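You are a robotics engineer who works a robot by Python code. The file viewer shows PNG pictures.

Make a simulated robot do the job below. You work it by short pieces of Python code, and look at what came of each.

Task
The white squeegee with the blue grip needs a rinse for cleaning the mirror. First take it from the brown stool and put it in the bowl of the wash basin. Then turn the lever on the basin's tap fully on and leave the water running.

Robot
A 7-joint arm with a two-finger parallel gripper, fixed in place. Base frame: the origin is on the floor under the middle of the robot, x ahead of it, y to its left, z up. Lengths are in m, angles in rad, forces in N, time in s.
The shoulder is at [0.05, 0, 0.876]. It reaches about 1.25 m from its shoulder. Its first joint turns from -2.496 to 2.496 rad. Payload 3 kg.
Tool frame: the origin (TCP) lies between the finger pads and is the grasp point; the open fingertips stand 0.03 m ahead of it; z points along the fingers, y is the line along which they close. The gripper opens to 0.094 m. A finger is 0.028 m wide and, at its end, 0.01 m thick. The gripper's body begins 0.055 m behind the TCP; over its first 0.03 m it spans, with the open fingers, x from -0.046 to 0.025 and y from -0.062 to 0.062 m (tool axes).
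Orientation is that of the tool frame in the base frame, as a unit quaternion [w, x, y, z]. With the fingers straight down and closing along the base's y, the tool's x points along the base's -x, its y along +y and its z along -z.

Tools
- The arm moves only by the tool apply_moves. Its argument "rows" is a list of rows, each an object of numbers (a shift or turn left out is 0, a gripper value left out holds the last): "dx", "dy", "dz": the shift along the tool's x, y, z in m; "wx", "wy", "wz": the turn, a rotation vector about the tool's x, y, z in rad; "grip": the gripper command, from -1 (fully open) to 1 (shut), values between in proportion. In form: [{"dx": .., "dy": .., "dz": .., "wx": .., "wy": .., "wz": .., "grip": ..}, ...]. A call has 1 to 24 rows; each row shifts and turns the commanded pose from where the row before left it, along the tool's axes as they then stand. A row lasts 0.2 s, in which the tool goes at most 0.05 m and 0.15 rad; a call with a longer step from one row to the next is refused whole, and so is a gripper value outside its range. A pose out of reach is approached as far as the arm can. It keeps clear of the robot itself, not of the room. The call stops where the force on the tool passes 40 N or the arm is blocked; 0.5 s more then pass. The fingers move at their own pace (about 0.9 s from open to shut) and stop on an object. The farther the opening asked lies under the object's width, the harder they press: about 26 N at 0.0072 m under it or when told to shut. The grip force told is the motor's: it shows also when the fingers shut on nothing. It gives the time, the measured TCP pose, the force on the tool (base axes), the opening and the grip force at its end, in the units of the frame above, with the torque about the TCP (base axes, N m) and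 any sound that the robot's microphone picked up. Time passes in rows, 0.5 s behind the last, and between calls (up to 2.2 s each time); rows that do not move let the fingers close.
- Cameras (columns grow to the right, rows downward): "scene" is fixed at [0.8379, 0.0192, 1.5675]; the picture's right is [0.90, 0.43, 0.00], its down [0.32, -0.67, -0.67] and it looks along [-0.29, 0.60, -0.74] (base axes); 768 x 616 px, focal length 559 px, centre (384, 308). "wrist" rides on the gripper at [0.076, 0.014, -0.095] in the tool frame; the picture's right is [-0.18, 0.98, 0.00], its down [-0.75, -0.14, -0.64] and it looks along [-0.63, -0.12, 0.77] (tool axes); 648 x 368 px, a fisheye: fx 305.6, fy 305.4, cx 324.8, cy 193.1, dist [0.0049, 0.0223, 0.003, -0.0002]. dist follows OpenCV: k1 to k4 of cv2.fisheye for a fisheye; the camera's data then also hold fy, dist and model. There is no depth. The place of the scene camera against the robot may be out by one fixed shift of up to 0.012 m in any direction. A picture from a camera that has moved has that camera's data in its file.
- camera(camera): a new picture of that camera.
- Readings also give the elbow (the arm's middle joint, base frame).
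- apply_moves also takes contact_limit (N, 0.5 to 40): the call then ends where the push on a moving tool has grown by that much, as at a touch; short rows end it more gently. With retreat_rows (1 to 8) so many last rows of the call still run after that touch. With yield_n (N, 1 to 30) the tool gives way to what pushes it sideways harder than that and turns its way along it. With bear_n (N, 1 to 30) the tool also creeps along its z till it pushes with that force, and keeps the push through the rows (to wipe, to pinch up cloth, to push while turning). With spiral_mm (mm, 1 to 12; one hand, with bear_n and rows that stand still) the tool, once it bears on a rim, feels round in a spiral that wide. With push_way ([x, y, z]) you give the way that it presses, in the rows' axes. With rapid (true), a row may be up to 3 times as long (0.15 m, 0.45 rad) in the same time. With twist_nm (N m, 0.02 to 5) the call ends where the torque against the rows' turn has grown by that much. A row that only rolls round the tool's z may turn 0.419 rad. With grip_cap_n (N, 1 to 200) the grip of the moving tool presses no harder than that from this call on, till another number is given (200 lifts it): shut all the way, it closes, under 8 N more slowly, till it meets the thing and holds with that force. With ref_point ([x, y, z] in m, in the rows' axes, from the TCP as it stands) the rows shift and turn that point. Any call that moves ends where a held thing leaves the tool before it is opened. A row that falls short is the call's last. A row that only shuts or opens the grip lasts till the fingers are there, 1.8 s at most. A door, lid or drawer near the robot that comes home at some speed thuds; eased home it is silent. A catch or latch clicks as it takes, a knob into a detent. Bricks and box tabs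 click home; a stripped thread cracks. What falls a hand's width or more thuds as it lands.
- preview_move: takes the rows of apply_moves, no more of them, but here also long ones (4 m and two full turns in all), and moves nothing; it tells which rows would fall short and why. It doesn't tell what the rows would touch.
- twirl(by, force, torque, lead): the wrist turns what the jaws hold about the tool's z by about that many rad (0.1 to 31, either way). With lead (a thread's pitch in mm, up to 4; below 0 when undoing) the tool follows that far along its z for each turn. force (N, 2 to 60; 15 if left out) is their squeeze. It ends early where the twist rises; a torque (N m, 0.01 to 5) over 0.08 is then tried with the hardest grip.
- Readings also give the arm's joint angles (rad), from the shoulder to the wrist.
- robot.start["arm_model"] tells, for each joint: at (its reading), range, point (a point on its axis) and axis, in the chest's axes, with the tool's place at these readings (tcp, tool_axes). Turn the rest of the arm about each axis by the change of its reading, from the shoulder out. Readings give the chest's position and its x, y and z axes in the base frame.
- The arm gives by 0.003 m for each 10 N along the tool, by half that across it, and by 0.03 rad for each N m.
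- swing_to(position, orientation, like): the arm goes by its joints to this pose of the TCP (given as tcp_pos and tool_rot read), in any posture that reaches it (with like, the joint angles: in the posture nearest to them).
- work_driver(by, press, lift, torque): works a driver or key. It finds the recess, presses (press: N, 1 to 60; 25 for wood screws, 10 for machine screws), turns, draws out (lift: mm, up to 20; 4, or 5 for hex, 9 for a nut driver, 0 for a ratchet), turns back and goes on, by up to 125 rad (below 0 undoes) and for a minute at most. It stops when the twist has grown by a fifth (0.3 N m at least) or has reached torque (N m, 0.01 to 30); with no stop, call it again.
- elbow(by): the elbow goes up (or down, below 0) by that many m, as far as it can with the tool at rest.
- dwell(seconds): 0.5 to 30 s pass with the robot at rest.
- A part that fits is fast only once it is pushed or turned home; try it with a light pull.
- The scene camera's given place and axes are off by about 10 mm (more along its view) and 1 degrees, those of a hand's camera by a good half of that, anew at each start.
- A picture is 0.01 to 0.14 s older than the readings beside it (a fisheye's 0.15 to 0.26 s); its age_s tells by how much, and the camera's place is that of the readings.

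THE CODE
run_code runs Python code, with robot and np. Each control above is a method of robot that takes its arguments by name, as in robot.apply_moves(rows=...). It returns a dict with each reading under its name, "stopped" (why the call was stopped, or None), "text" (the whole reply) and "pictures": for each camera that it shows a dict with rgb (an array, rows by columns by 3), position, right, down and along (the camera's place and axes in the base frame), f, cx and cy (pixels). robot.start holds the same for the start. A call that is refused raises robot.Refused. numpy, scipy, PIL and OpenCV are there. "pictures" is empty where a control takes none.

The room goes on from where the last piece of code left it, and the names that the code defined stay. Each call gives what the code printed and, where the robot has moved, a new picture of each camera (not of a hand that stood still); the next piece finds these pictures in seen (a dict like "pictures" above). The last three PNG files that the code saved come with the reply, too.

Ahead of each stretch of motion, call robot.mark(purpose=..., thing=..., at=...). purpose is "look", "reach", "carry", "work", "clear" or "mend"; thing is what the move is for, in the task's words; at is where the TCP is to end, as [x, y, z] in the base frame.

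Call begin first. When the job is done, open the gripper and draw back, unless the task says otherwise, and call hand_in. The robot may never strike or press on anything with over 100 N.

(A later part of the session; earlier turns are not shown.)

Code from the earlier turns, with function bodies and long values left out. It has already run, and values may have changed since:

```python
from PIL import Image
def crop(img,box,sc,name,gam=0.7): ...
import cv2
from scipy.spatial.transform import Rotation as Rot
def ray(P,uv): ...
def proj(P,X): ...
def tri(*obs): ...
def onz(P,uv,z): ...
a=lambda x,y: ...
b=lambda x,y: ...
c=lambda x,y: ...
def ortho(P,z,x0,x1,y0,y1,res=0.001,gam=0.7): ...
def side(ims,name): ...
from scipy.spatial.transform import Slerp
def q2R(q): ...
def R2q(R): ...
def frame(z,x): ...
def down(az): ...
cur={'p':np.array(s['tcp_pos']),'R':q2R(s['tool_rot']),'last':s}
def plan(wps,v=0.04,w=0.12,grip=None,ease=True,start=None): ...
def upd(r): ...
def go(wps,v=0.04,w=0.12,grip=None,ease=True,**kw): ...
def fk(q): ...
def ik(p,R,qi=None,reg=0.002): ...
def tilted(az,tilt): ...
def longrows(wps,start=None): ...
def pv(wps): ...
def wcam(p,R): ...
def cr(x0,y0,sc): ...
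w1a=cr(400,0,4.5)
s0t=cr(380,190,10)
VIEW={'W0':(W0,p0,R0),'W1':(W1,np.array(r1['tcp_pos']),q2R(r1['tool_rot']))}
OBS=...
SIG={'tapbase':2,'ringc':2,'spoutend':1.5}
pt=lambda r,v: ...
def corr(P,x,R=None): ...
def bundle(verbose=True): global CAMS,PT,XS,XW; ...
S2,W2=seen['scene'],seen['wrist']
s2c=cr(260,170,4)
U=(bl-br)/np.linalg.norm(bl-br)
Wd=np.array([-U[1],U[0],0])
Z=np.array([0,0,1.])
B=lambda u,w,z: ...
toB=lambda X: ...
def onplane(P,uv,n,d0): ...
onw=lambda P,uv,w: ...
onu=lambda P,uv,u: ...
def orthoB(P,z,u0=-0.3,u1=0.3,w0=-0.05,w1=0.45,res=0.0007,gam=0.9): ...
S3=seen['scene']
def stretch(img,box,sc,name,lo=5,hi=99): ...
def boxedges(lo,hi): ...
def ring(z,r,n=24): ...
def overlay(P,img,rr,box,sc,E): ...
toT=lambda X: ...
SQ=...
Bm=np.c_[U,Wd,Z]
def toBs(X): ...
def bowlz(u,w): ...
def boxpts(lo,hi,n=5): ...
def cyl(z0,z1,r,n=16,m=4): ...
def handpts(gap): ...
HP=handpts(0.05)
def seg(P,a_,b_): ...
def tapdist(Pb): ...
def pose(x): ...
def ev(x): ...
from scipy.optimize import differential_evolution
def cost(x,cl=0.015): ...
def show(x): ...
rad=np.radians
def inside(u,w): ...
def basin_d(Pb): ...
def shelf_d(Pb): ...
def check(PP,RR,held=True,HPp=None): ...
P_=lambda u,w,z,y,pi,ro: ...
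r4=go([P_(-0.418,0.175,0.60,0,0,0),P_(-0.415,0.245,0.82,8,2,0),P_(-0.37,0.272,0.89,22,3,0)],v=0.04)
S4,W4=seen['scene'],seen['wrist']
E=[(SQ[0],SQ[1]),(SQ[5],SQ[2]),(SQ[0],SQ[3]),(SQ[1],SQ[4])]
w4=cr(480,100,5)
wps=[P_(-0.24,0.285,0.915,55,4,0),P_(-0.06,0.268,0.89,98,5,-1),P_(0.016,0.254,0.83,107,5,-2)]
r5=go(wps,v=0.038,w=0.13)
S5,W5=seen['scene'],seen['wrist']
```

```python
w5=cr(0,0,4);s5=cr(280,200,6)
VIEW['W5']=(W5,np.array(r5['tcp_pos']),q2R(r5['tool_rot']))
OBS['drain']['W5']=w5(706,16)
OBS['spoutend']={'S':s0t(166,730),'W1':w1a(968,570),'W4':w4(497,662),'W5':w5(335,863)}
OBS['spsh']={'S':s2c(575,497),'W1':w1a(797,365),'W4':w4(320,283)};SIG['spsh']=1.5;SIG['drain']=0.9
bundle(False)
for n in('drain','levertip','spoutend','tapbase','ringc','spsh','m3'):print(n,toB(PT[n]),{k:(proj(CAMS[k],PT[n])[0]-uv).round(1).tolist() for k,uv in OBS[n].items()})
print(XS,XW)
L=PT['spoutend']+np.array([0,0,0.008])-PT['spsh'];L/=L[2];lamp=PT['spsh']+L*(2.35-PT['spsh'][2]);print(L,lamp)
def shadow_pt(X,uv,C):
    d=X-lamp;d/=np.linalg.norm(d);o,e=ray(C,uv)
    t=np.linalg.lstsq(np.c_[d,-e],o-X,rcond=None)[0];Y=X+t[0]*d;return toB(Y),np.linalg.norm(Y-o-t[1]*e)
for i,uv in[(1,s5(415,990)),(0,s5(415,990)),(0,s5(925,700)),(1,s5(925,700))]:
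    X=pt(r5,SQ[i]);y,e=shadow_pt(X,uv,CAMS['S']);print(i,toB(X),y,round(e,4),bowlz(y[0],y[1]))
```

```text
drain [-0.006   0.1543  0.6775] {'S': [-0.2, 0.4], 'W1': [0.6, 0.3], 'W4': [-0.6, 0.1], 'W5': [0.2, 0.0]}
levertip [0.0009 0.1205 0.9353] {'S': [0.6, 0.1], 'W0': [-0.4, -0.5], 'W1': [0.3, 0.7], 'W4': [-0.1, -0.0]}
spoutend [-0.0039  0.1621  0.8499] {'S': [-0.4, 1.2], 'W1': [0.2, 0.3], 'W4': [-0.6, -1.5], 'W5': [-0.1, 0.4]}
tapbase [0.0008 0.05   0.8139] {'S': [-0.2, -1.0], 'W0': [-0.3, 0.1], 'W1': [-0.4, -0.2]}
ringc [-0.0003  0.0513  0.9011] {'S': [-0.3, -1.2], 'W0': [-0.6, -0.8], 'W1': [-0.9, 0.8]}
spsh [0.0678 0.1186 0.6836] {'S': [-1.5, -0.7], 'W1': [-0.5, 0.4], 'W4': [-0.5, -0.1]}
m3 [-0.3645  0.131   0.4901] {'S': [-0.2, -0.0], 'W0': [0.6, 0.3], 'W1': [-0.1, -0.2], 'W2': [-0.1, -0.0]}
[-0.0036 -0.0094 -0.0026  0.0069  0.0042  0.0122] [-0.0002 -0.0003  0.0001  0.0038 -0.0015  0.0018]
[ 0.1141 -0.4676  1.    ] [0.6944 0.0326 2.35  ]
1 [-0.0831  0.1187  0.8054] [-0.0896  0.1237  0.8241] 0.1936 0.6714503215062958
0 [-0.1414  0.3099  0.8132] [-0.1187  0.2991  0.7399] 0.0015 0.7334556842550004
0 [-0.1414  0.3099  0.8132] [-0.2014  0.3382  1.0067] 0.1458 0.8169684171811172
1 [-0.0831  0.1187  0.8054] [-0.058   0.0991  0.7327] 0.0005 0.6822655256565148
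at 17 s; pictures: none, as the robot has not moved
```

```python
def bowlz(u,w):
    rho=((np.abs(u)/0.203)**3.5+(np.maximum(w-0.15,0)/0.195)**3.5)**(1/3.5)
    z=0.676+0.129*np.minimum(rho,1.02)**4.2
    return np.maximum(z,np.clip(0.676+(0.10-w)/0.008*0.14,0,0.815))
def tapdist(Pb):
    u=-0.002
    return np.min([seg(Pb,[u,.05,.863],[u,.142,.874])-0.012,seg(Pb,[u,.142,.874],[u,.159,.865])-0.012,seg(Pb,[u,.159,.865],[u,.162,.855])-0.012,seg(Pb,[u,.05,.81],[u,.05,.93])-0.024,seg(Pb,[u,.05,.928],[u,.121,.935])-0.005],axis=0)
for yr in((100,108),(108,116)):
    o=differential_evolution(cost,[(-0.02,0.08),(0.2,0.28),(0.72,0.8),tuple(np.radians(yr)),(-0.25,0.2),(-0.3,0.1)],args=(0.016,),maxiter=80,popsize=12,seed=1,tol=1e-5,polish=False)
    print(round(o.fun,4),end=' ');show(o.x)
for x in([0.03,0.246,0.768,108,2,-1],[0.035,0.246,0.768,108,0,0],[0.035,0.248,0.768,110,-2,-1]):
    show(np.r_[x[:3],rad(x[3:])])
```

```text
0.77 [0.0192 0.2445 0.7632] [108.    7.8  -2.2] com 0.747 gaps [0.0003 0.0669 0.0007] tap 0.016 bowl 0.035 [[-0.137, 0.299, 0.753], [-0.076, 0.109, 0.745], [0.119, 0.277, 0.717]]
0.769 [0.0288 0.2503 0.7698] [112.4  -0.5  -0.7] com 0.748 gaps [0.0002 0.059  0.0006] tap 0.016 bowl 0.036 [[-0.128, 0.293, 0.738], [-0.052, 0.108, 0.735], [0.132, 0.292, 0.739]]
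[0.03  0.246 0.768] [108.   2.  -1.] com 0.748 gaps [-0.0018  0.0616  0.0042] tap 0.016 bowl 0.037 [[-0.125, 0.301, 0.742], [-0.063, 0.11, 0.739], [0.134, 0.28, 0.733]]
[0.035 0.246 0.768] [108.   0.   0.] com 0.747 gaps [-0.0038  0.0592  0.0028] tap 0.016 bowl 0.036 [[-0.119, 0.3, 0.736], [-0.057, 0.11, 0.736], [0.141, 0.279, 0.737]]
[0.035 0.248 0.768] [110.  -2.  -1.] com 0.746 gaps [-0.004   0.0532  0.0009] tap 0.014 bowl 0.035 [[-0.12, 0.298, 0.733], [-0.051, 0.11, 0.73], [0.14, 0.286, 0.741]]
at 17 s; pictures: none, as the robot has not moved
```

```python
wps=[P_(0.028,0.2505,0.79,109,1,-1),P_(0.029,0.2495,0.757,110,0.5,-1)]
rows,PP,RR=plan(wps,v=0.012,ease=False);check(PP,RR)
r6=upd(robot.apply_moves(rows=rows,contact_limit=2.5));print(toB(cur['p']))
```

```text
[0.019 0.252 0.821] hand: basin 0.086 tap 0.026 shelf 0.072 sq: basin 0.037 tap 0.077 wall 0.117
[0.023 0.252 0.811] hand: basin 0.076 tap 0.024 shelf 0.078 sq: basin 0.031 tap 0.075 wall 0.116
[0.026 0.251 0.801] hand: basin 0.066 tap 0.022 shelf 0.085 sq: basin 0.023 tap 0.075 wall 0.115
[0.028 0.25  0.79 ] hand: basin 0.055 tap 0.021 shelf 0.093 sq: basin 0.013 tap 0.078 wall 0.113
[0.029 0.25  0.779] hand: basin 0.045 tap 0.019 shelf 0.102 sq: basin 0.004 tap 0.082 wall 0.112
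[0.029 0.25  0.768] hand: basin 0.034 tap 0.018 shelf 0.110 sq: basin -0.005 tap 0.088 wall 0.112
[0.029 0.249 0.757] hand: basin 0.023 tap 0.016 shelf 0.119 sq: basin -0.016 tap 0.095 wall 0.111
time: 20.4
tcp_pos: [0.4379, 0.6918, 0.772]
tool_rot: [-0.035, 0.958, -0.219, -0.18]
ft_force: [0.5, -0.3, 0.0]
torque: [0.03, 0.01, -0.02]
finger_gap: 0.026
grip_force: 25.7
joint angles: [-1.108, 0.436, 0.131, 0.154, 0.293, 0.443, -1.922]
elbow: [0.3854, 0.4681, 1.1354]
joints allow a turn about the tool's z of: [4.887, -1.047]
chest position: [-0.0007, -0.001, 0.9617]
chest axes: [[1.0, 0.0004, -0.0001], [-0.0004, 1.0, -0.0001], [0.0001, 0.0001, 1.0]]
stopped in row 7: the force on the tool changed by as much as was asked; the commanded pose now lies on the row's line, as far along as the tool got
[0.0298 0.2504 0.772 ]
at 20 s; pictures: scene, wrist
```

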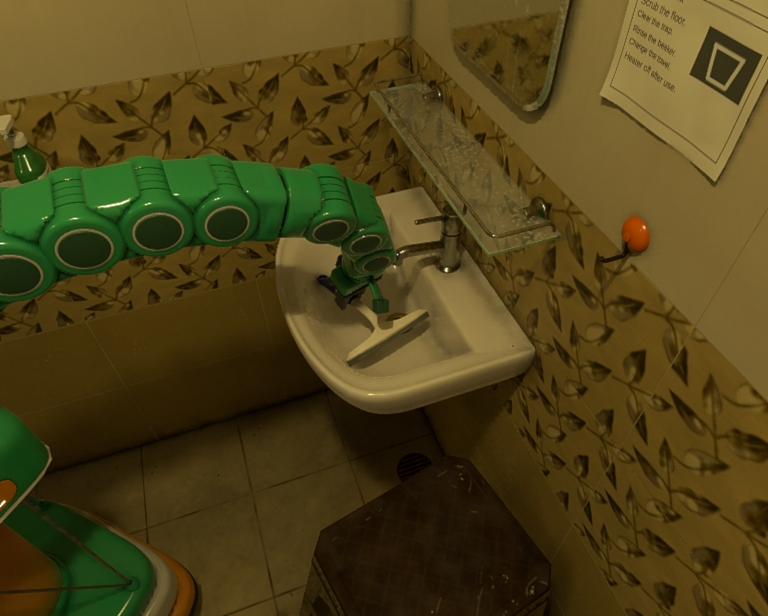

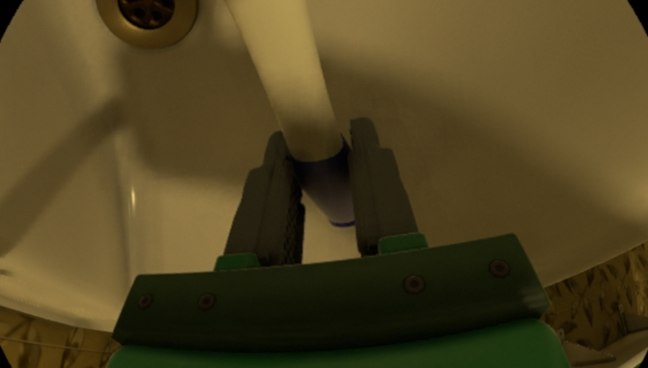

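```python
S6,W6=seen['scene'],seen['wrist']
overlay(CAMS['S'],S6['rgb'],r6,(280,210,480,400),6,E).save('a.png')
crop(W6['rgb'],(180,0,480,280),4,'b.png',0.55)
```

```text
at 20 s; pictures: a.png, b.png
```

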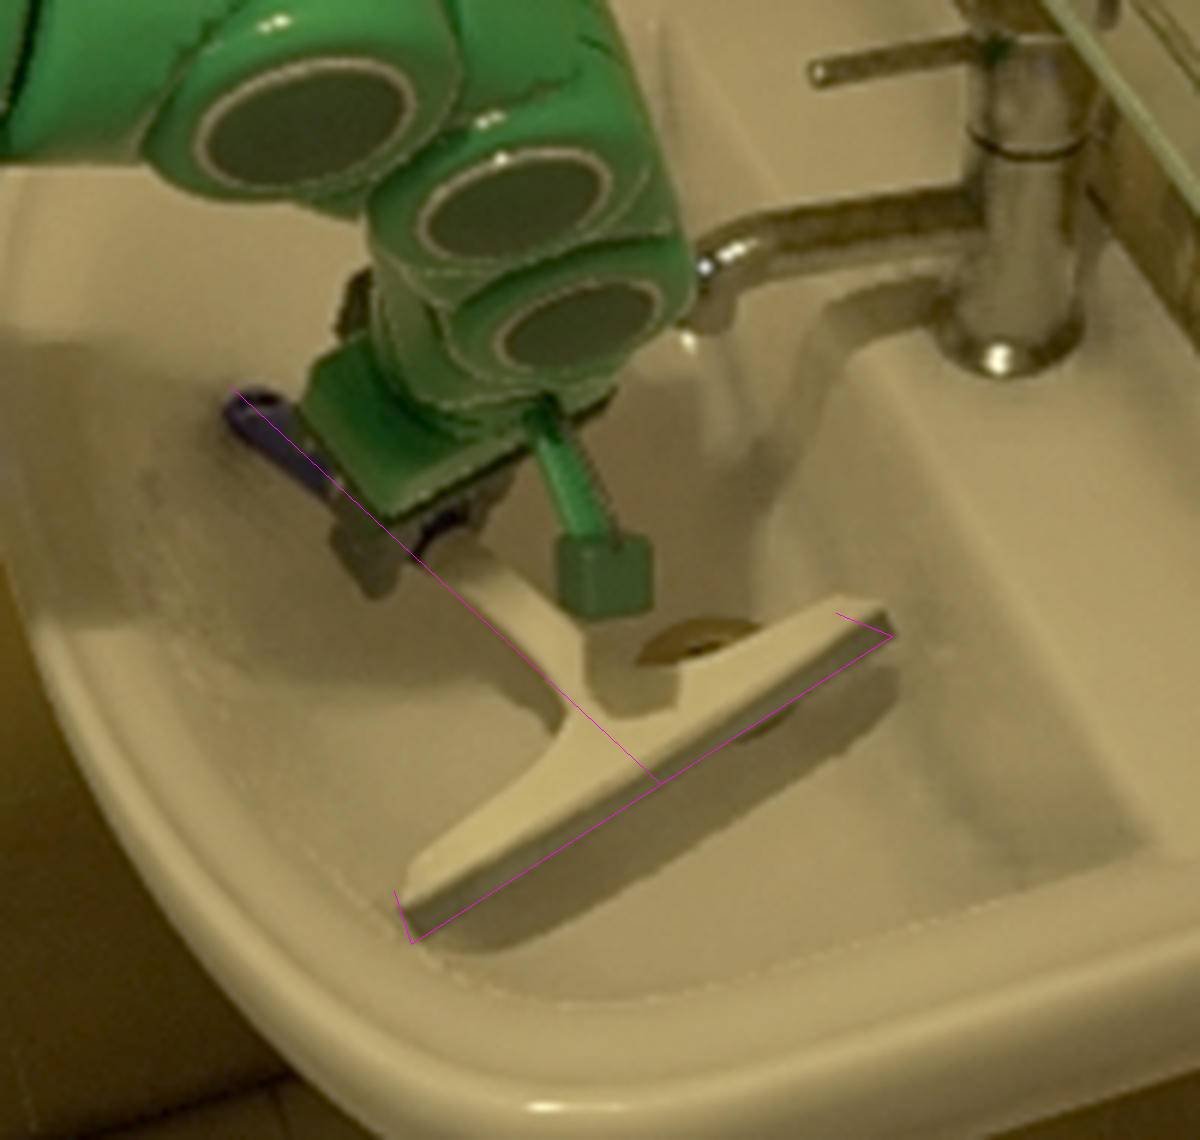

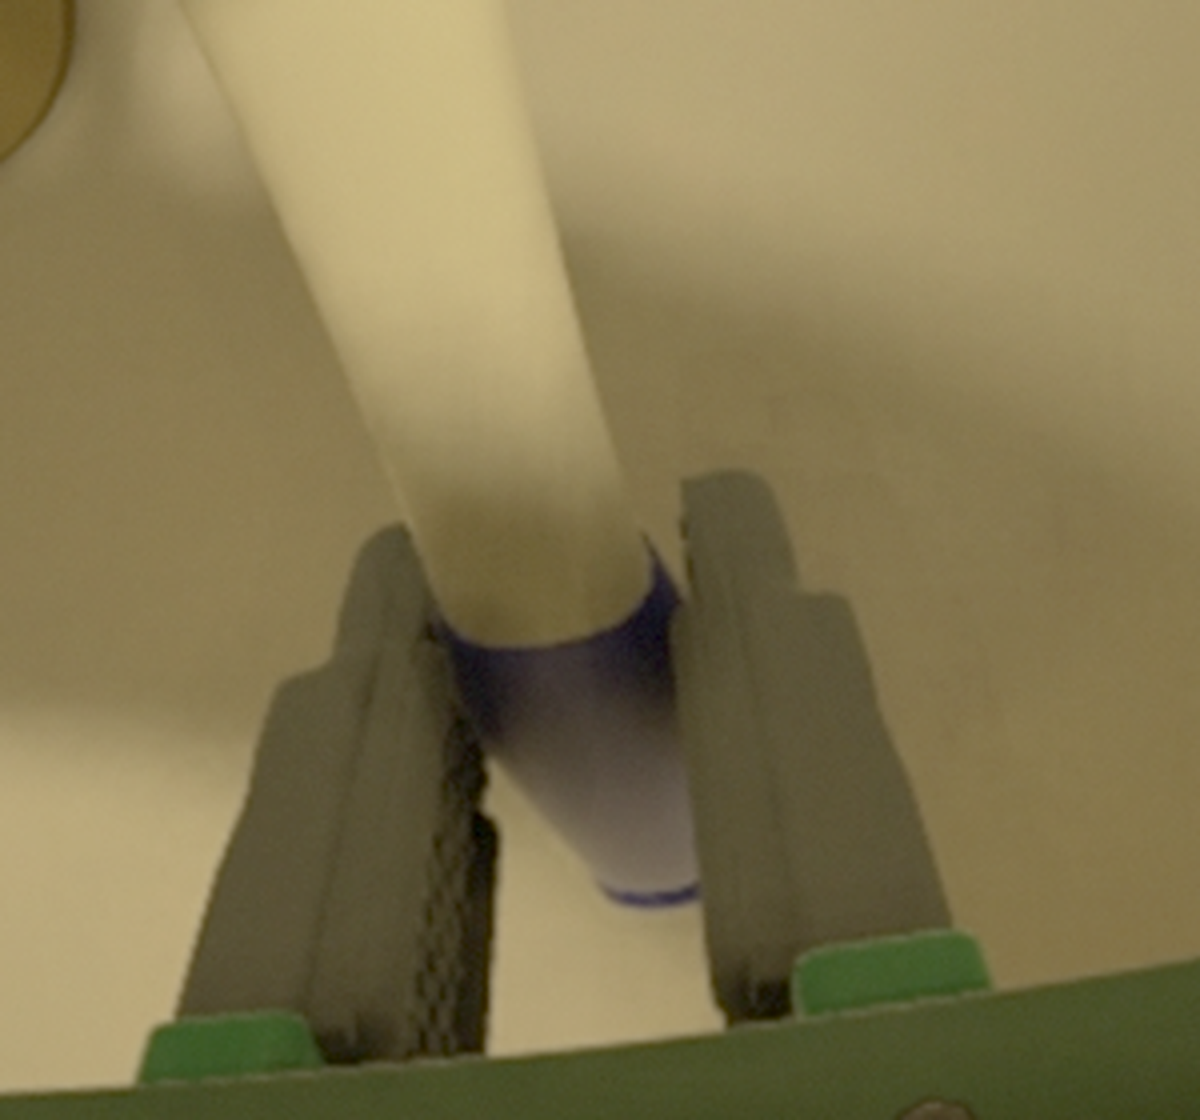

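```python
robot.mark(purpose="clear",thing="squeegee, let go in the bowl",at=cur['p'].tolist())
r7=upd(robot.apply_moves(rows=[dict(grip=0.46),dict(grip=0.37),dict(grip=0.27),dict(grip=0.0)]))
```

```text
time: 21.6
tcp_pos: [0.4375, 0.6915, 0.7716]
tool_rot: [-0.036, 0.958, -0.218, -0.181]
ft_force: [0.1, 0.2, 0.0]
mean force: [0.24, 0.64, -0.01]
torque: [0.0, 0.02, -0.02]
finger_gap: 0.047
grip_force: 0.0
joint angles: [-1.108, 0.436, 0.131, 0.155, 0.295, 0.442, -1.925]
elbow: [0.3854, 0.4681, 1.1354]
joints allow a turn about the tool's z of: [4.887, -1.047]
chest position: [-0.0007, -0.001, 0.9617]
chest axes: [[1.0, 0.0004, -0.0001], [-0.0004, 1.0, -0.0001], [0.0001, 0.0001, 1.0]]
at 22 s; pictures: scene, wrist
```

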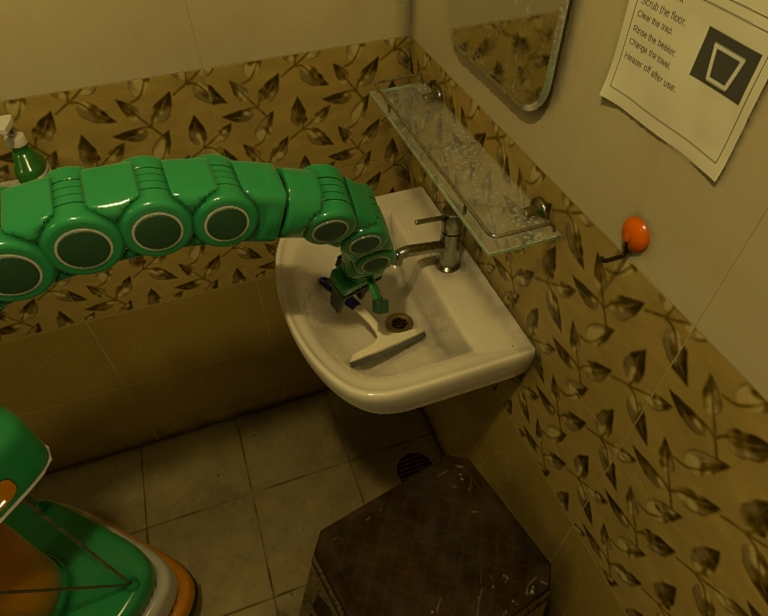

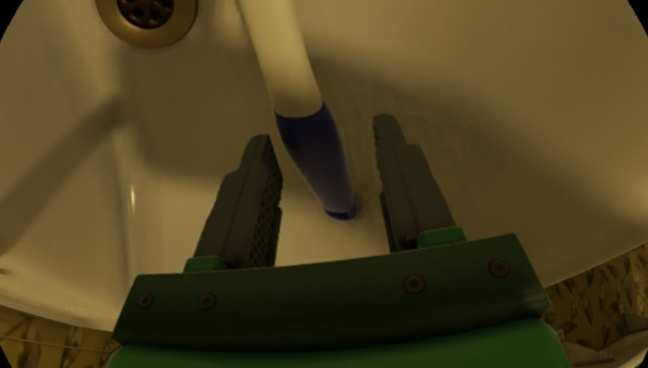

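```python
def Rl(tilt,yaw=0,roll=0):
    R=frame(-Wd*np.cos(rad(tilt))-Z*np.sin(rad(tilt)),-U)
    return Rot.from_rotvec(Z*rad(yaw))*R*Rot.from_rotvec([0,0,rad(roll)])
Rc=cur['R'];print(toB(cur['p']),Rc.as_matrix().T@Bm)
for tilt in(10,20,25):
  for yaw in(0,12):
    for roll in(0,90):
        R=Rl(tilt,yaw,roll);mid=Slerp([0,1],Rot.concatenate([Rc,R]))
        wps=[(B(0.005,0.27,0.85),mid(0.12)),(B(0,0.25,0.92),mid(0.6)),(B(0,0.19,0.935),R),(B(0,0.125,0.92),R),(B(0,0.105,0.965),R)]
        rows,PP,RR=plan(wps,v=0.04,w=0.14)
        print(tilt,yaw,roll,len(rows),robot.preview_move(rows=rows[:24])['text'])
```

```text
[0.0299 0.2509 0.7716] [[-0.8796 -0.3077 -0.3627]
 [-0.3338  0.9426  0.0099]
 [ 0.3388  0.1298 -0.9318]]
10 0 0 17 every row is in reach
10 0 90 21 would fall short: row 14, 15, 16, 17 (row 14: joint 5, 7 at its end (1 is at the shoulder); short by 0.007 m and 0.14 rad; another posture of the arm reaches the last pose)
10 12 0 17 every row is in reach
10 12 90 20 would fall short: row 15, 16 (row 15: joint 5, 7 at its end (1 is at the shoulder); short by 0.013 m and 0.14 rad; another posture of the arm reaches the last pose)
20 0 0 16 every row is in reach
20 0 90 20 every row is in reach
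20 12 0 16 every row is in reach
20 12 90 19 would fall short: row 14, 15 (row 14: joint 5, 7 at its end (1 is at the shoulder); short by 0.004 m and 0.052 rad; another posture of the arm reaches the last pose)
25 0 0 16 every row is in reach
25 0 90 20 every row is in reach
25 12 0 15 every row is in reach
25 12 90 19 every row is in reach
at 22 s; pictures: scene, wrist
```

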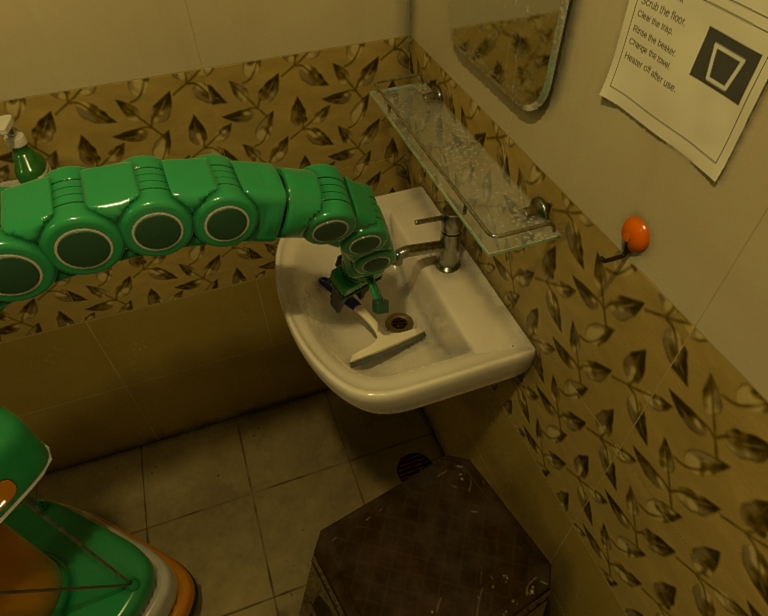

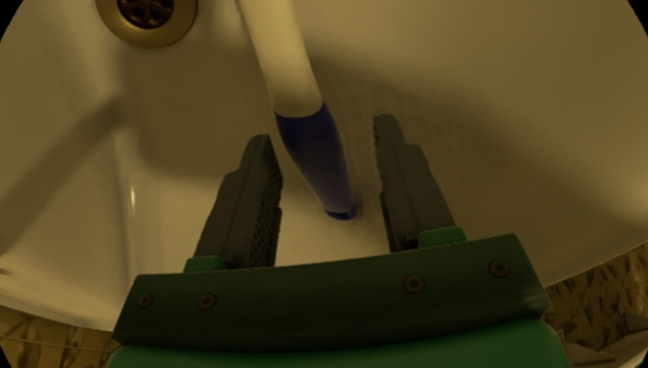

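```python
RL=Rl(12);mid=Slerp([0,1],Rot.concatenate([cur['R'],RL]))
wps=[(B(0.012,0.265,0.835),mid(0.08)),(B(0.0,0.25,0.925),mid(0.55)),(B(0.0,0.182,0.954),RL)]
rows,PP,RR=plan(wps,v=0.035,w=0.13)
for i,row in enumerate(rows): row['grip']=0.0 if i<4 else 0.23
check(PP,RR,False)
t=robot.preview_move(rows=rows)['text'];print(t)
mind=min(min(tapdist(h).min(),shelf_d(h).min(),basin_d(h).min()) for h in[toBs(p+R.apply(HP)) for p,R in zip(PP,RR)])
if t.startswith('every') and mind>0.015:
    robot.mark(purpose="reach",thing="lever on the basin's tap",at=B(0,0.13,0.943).tolist())
    r8=upd(robot.apply_moves(rows=rows));print(toB(cur['p']))
```

```text
[0.026 0.254 0.784] hand: basin 0.046 tap 0.026 shelf 0.102 
[0.018 0.261 0.81 ] hand: basin 0.064 tap 0.038 shelf 0.095 
[0.012 0.265 0.837] hand: basin 0.087 tap 0.049 shelf 0.099 
[0.01  0.263 0.858] hand: basin 0.111 tap 0.047 shelf 0.118 
[0.009 0.261 0.877] hand: basin 0.133 tap 0.045 shelf 0.132 
[0.007 0.259 0.894] hand: basin 0.153 tap 0.045 shelf 0.141 
[0.004 0.256 0.908] hand: basin 0.171 tap 0.048 shelf 0.142 
[0.002 0.252 0.919] hand: basin 0.161 tap 0.056 shelf 0.140 
[-0.001  0.248  0.928] hand: basin 0.156 tap 0.065 shelf 0.134 
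[-0.003  0.241  0.936] hand: basin 0.158 tap 0.065 shelf 0.122 
[-0.003  0.23   0.943] hand: basin 0.153 tap 0.059 shelf 0.109 
[-0.002  0.216  0.948] hand: basin 0.143 tap 0.048 shelf 0.096 
[-0.001  0.201  0.952] hand: basin 0.138 tap 0.039 shelf 0.083 
[-0.     0.188  0.954] hand: basin 0.129 tap 0.034 shelf 0.075 
[-0.     0.182  0.954] hand: basin 0.126 tap 0.029 shelf 0.071 
every row is in reach
time: 25.0
tcp_pos: [0.5066, 0.7226, 0.9544]
tool_rot: [-0.579, 0.72, -0.297, 0.239]
ft_force: [-0.9, 0.6, 0.9]
torque: [0.0, 0.0, 0.02]
finger_gap: 0.036
grip_force: 0.1
joint angles: [-1.143, 0.281, 0.047, 0.454, 0.372, -0.307, -1.805]
elbow: [0.2717, 0.4208, 1.2276]
joints allow a turn about the tool's z of: [5.236, -1.571]
chest position: [-0.0008, -0.001, 0.9617]
chest axes: [[1.0, 0.0004, -0.0001], [-0.0004, 1.0, -0.0001], [0.0001, 0.0001, 1.0]]
[0.0031 0.18   0.9544]
at 25 s; pictures: scene, wrist
```

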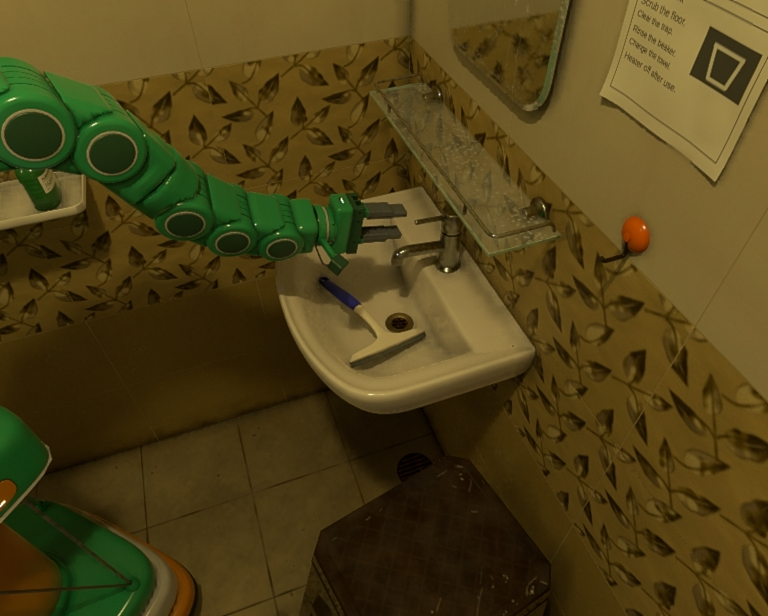

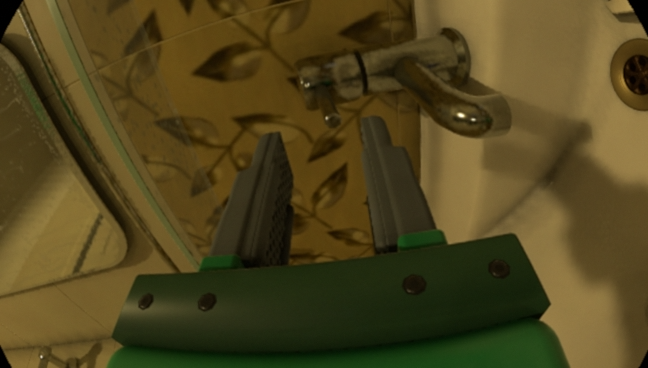

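```python
S8,W8=seen['scene'],seen['wrist']
crop(W8['rgb'],(260,10,530,160),5,'a.png')
crop(S8['rgb'],(340,180,480,290),9,'b.png')
for n in('levertip','drain','ringc','tapbase','spoutend'):print(n,(proj(corr(W8,XW),PT[n])[0]-[260,10])*5)
for v in([0.014,-0.018,0.03],[0.014,0.018,0.03],[-0.014,0.018,0.03]):print(v,(proj(corr(W8,XW),pt(r8,v))[0]-[260,10])*5,(proj(CAMS['S'],pt(r8,v))[0]-[340,180])*9)
```

```text
levertip [371.5136 550.4085]
drain [1918.3056  318.7735]
ringc [475.796  315.7175]
tapbase [952.7659 232.6868]
spoutend [1234.6959  500.9613]
[0.014, -0.018, 0.03] [104.7858 635.8693] [599.3194 323.6349]
[0.014, 0.018, 0.03] [490.6245 571.5636] [558.6268 473.61  ]
[-0.014, 0.018, 0.03] [524.9489 817.5908] [507.7531 389.0676]
at 25 s; pictures: a.png, b.png
```

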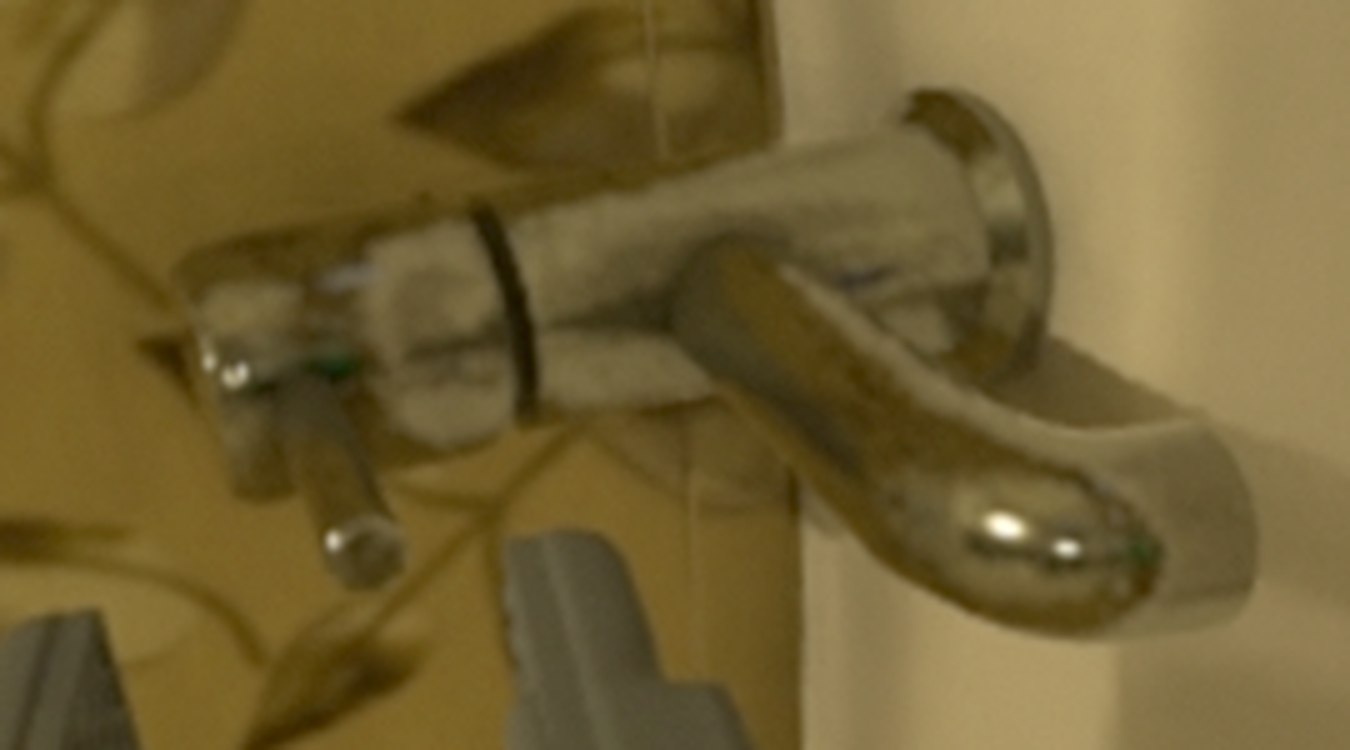

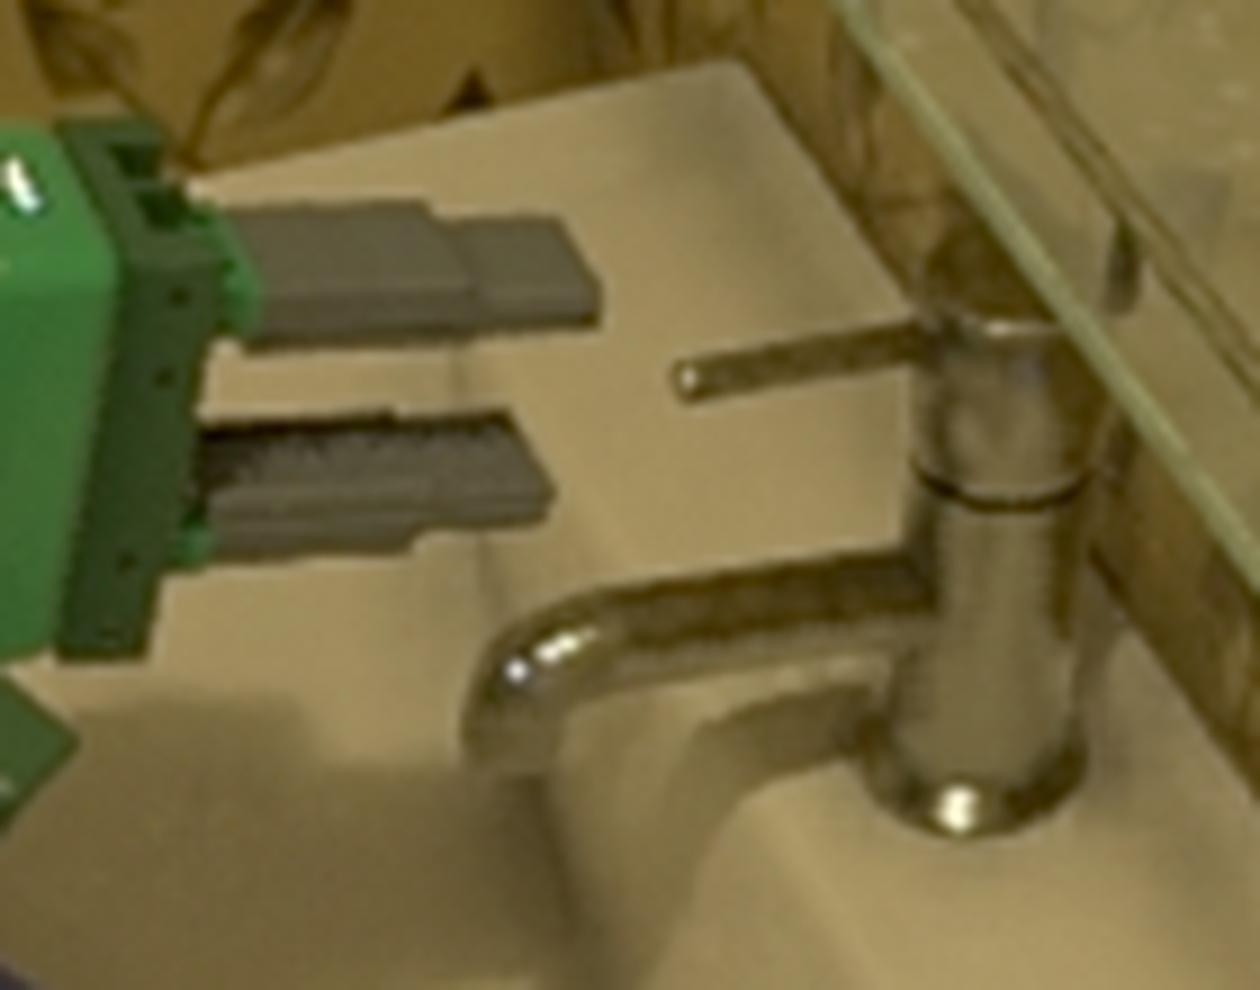

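```python
EDGE=np.array([0,0.018,0.03])
piv=np.array([0.051,0.895]);c0=np.array([0.106,0.9295])
def lever_pose(th,dz=0):
    v=c0-piv;t=rad(th);cc=piv+np.array([v[0]*np.cos(t)-v[1]*np.sin(t),v[0]*np.sin(t)+v[1]*np.cos(t)])
    return B(0.002,cc[0],cc[1]+dz)-RL.apply(EDGE),RL
print(toB(lever_pose(0)[0]),toB(lever_pose(34)[0]))
HP2=handpts(0.036);check(*zip(*[lever_pose(t) for t in(0,15,30,40)]),False,HP2)
pa=lever_pose(0,-0.005)
r=go([(B(0.002,0.15,0.9465),RL),pa],v=0.015);print(toB(cur['p']))
if r['stopped'] is None and np.linalg.norm(r['ft_force'])<3:
    robot.mark(purpose="work",thing="lever on the basin's tap, lift fully on",at=lever_pose(30)[0].tolist())
    ths=np.r_[0,np.arange(2,15,2),np.arange(15.3,35,1.3)][:23]
    rows=longrows([lever_pose(0,-0.002)]+[lever_pose(t) for t in ths])
    r9=upd(robot.apply_moves(rows=rows,contact_limit=10));print(toB(cur['p']),np.array(r9['ft_force'])@Bm)
```

```text
[0.002  0.1316 0.9533] [0.002  0.1029 0.9782]
[0.002 0.132 0.953] hand: basin 0.163 tap 0.001 shelf 0.063 
[0.002 0.121 0.966] hand: basin 0.145 tap -0.001 shelf 0.048 
[0.002 0.107 0.976] hand: basin 0.128 tap 0.003 shelf 0.035 
[0.002 0.097 0.981] hand: basin 0.132 tap 0.005 shelf 0.026 
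time: 26.7
tcp_pos: [0.5423, 0.7553, 0.949]
tool_rot: [-0.581, 0.718, -0.296, 0.243]
ft_force: [1.6, -0.7, -0.1]
torque: [0.01, -0.02, 0.02]
finger_gap: 0.036
grip_force: 0.0
joint angles: [-1.115, 0.314, 0.035, 0.403, 0.38, -0.272, -1.827]
elbow: [0.2902, 0.4409, 1.2072]
joints allow a turn about the tool's z of: [2.269, -1.222]
chest position: [-0.0008, -0.001, 0.9617]
chest axes: [[1.0, 0.0004, -0.0001], [-0.0004, 1.0, -0.0001], [0.0001, 0.0001, 1.0]]
[0.001  0.1317 0.949 ]
time: 28.1
tcp_pos: [0.5415, 0.7571, 0.9514]
tool_rot: [-0.581, 0.718, -0.297, 0.242]
ft_force: [-1.1, -1.2, -3.6]
torque: [-0.06, 0.04, 0.01]
finger_gap: 0.0367
grip_force: 1.5
joint angles: [-1.115, 0.314, 0.033, 0.403, 0.387, -0.271, -1.826]
elbow: [0.2892, 0.4416, 1.2097]
joints allow a turn about the tool's z of: [2.269, -1.396]
chest position: [-0.0007, -0.001, 0.9617]
chest axes: [[1.0, 0.0004, -0.0001], [-0.0004, 1.0, -0.0001], [0.0001, 0.0001, 1.0]]
stopped in row 5: the force on the tool changed by as much as was asked; the commanded pose now lies on the row's line, as far along as the tool got
[0.0028 0.131  0.9514] [-0.0717  1.6263 -3.6   ]
at 28 s; pictures: scene, wrist
```

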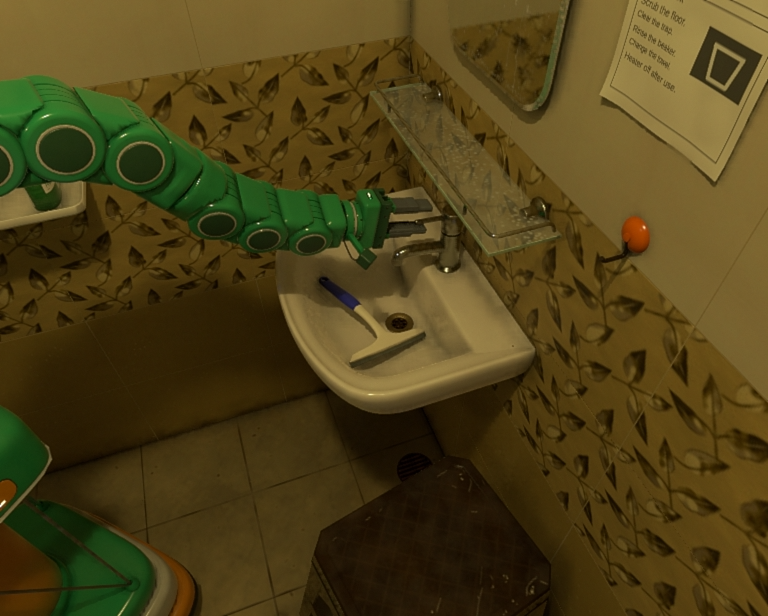

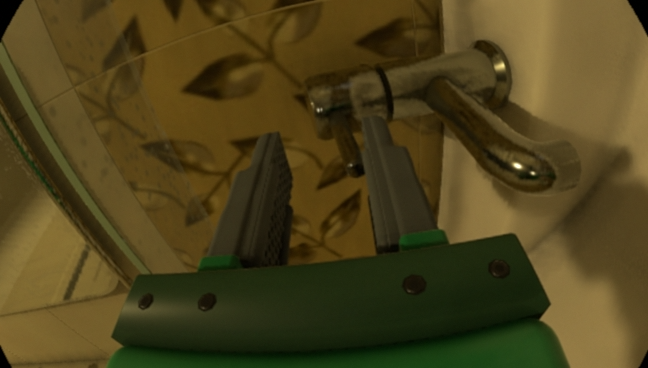

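```python
S9,W9=seen['scene'],seen['wrist']
crop(W9['rgb'],(280,30,530,200),5,'a.png',0.6)
def cim(img,box,sc,gam=0.7):
    im=Image.fromarray((255*(img/255.)**gam).astype(np.uint8)).crop(box);return im.resize((int(im.width*sc),int(im.height*sc)),Image.LANCZOS)
side([cim(S8['rgb'],(385,190,475,290),9),cim(S9['rgb'],(385,190,475,290),9)],'b.png')
for n in('levertip','ringc','tapbase','spoutend'):print(n,(proj(corr(W9,XW),PT[n])[0]-[280,30])*5)
```

```text
levertip [379.7728 678.282 ]
ringc [476.1835 315.4598]
tapbase [1023.8641  215.5552]
spoutend [1469.9258  649.0585]
at 28 s; pictures: a.png, b.png
```

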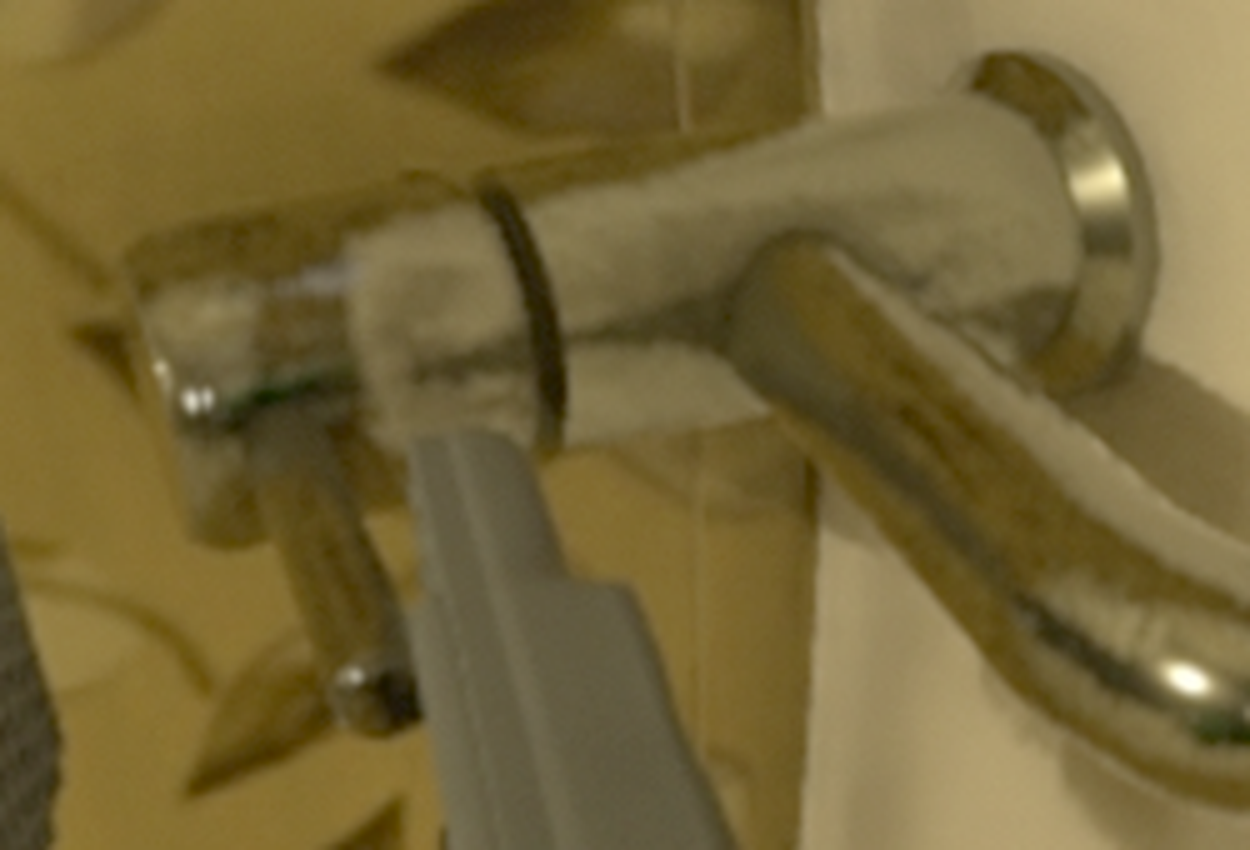

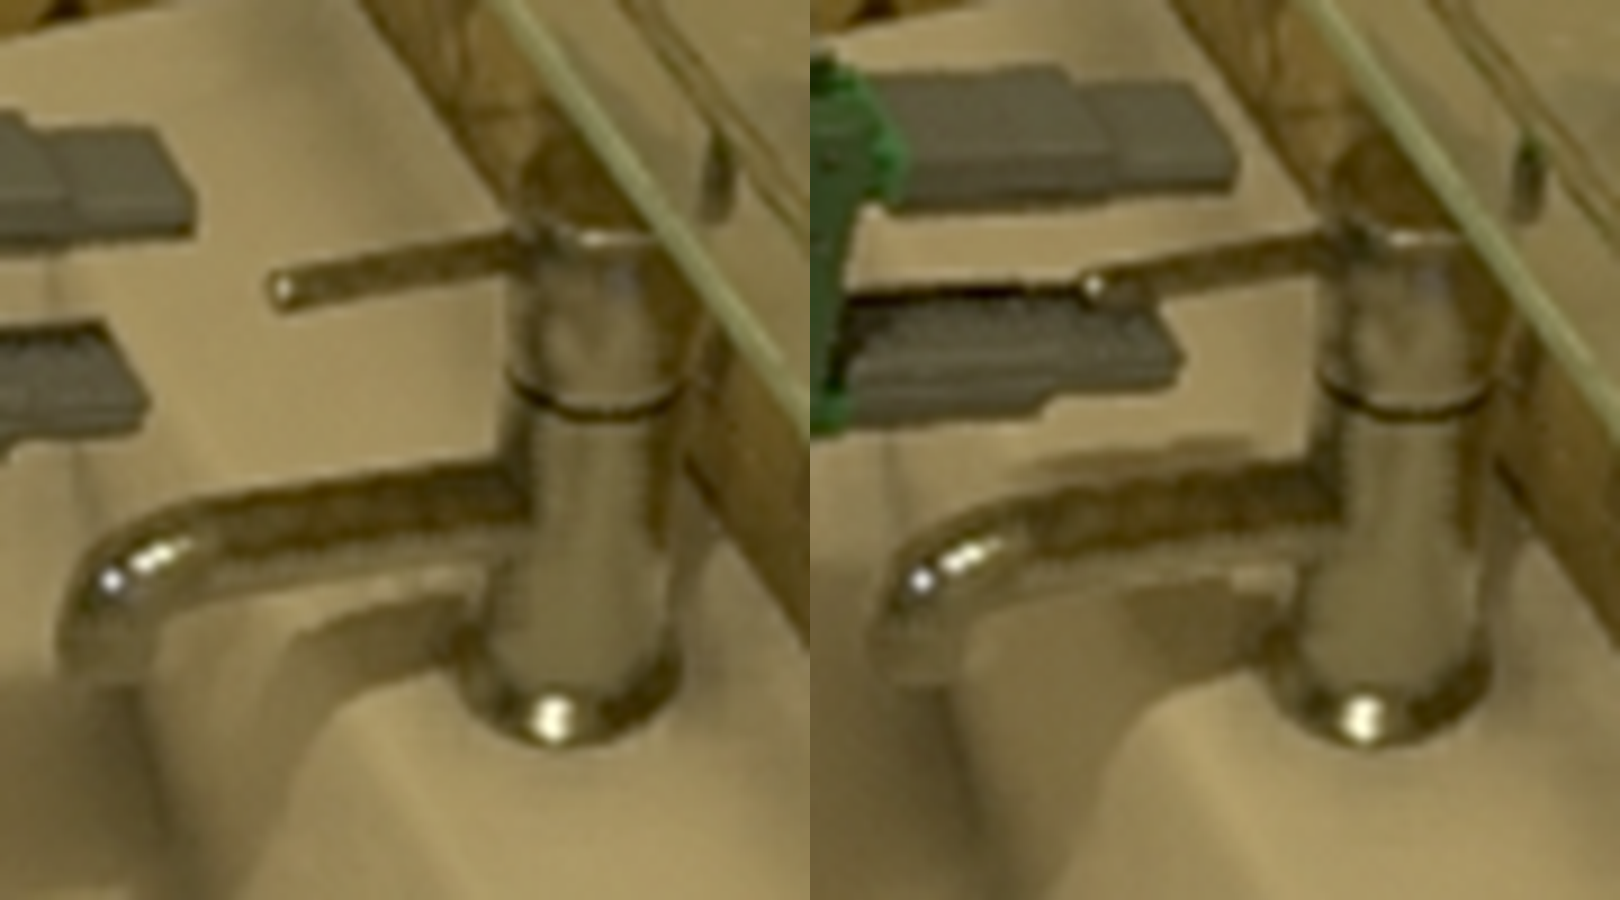

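```python
post=[S9['rgb'].astype(float)];postw=[W9['rgb'].astype(float)]
for i in range(4):
    post.append(robot.camera(camera='scene')['pictures']['scene']['rgb'].astype(float))
    postw.append(robot.camera(camera='wrist')['pictures']['wrist']['rgb'].astype(float))
pre_=np.mean([x['rgb'].astype(float) for x in(S2,S3,S4,S5,S6,S8)],0);post_=np.mean(post,0)
g0=pre_.mean(2);g1=post_.mean(2)
def cen(g,col,r0,r1):
    v=g[r0:r1,col];bg=np.linspace(v[0],v[-1],len(v));d=np.maximum(bg-v,0);return (d*np.arange(r0,r1)).sum()/d.sum(),d.sum()
for col in range(427,441):
    print(col,np.round(cen(g0,col,213,226),2),np.round(cen(g1,col,213,226),2),np.round(cen(S8['rgb'].mean(2),col,213,226),2))
for name,box in(('spout',(slice(240,262),slice(440,462))),('ring',(slice(229,239),slice(441,462)))):
    print(name,cv2.phaseCorrelate(g0[box].copy(),g1[box].copy()))
for nm,g in(('pre',g0),('post',g1),('S8',S8['rgb'].mean(2))):
    p=g[219:225,414:420];p=np.maximum(p-np.percentile(p,70),0);yy,xx=np.mgrid[219:225,414:420];print(nm,(p*xx).sum()/p.sum(),(p*yy).sum()/p.sum())
side([cim(pre_,(405,200,470,250),13),cim(post_,(405,200,470,250),13)],'a.png')
cim(np.mean(postw,0),(290,50,430,190),8,0.6).save('b.png')
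```

```text
427 [219.83 264.5 ] [219.7  280.35] [219.84 254.11]
428 [219.72 257.25] [219.5  283.38] [219.7  243.31]
429 [219.5  262.56] [219.31 269.9 ] [219.52 245.58]
430 [219.3 250.9] [219.1  270.93] [219.28 238.08]
431 [219.08 246.42] [218.97 256.92] [219.06 231.81]
432 [218.95 238.61] [218.82 260.98] [218.95 225.03]
433 [218.82 244.6 ] [218.64 272.1 ] [218.83 225.39]
434 [218.69 270.33] [218.5 292.5] [218.71 255.36]
435 [218.5 277.6] [218.29 275.38] [218.47 260.33]
436 [218.31 267.03] [218.07 264.04] [218.29 253.89]
437 [218.12 271.89] [218.   255.17] [218.14 258.67]
438 [217.98 272.94] [217.93 257.93] [217.95 258.33]
439 [217.79 309.24] [217.78 297.6 ] [217.76 296.5 ]
440 [217.75 267.93] [217.7  252.28] [217.76 257.83]
spout ((0.1555439475563798, -0.1738268787129975), 0.9403478787360751)
ring ((-0.1077639998879274, -0.12251289892769002), 0.9837920044261543)
pre 415.0892255892255 220.82563732563733
post 415.3778195488722 219.96945488721803
S8 415.1183520599251 220.85842696629217
at 28 s; pictures: a.png, b.png
```

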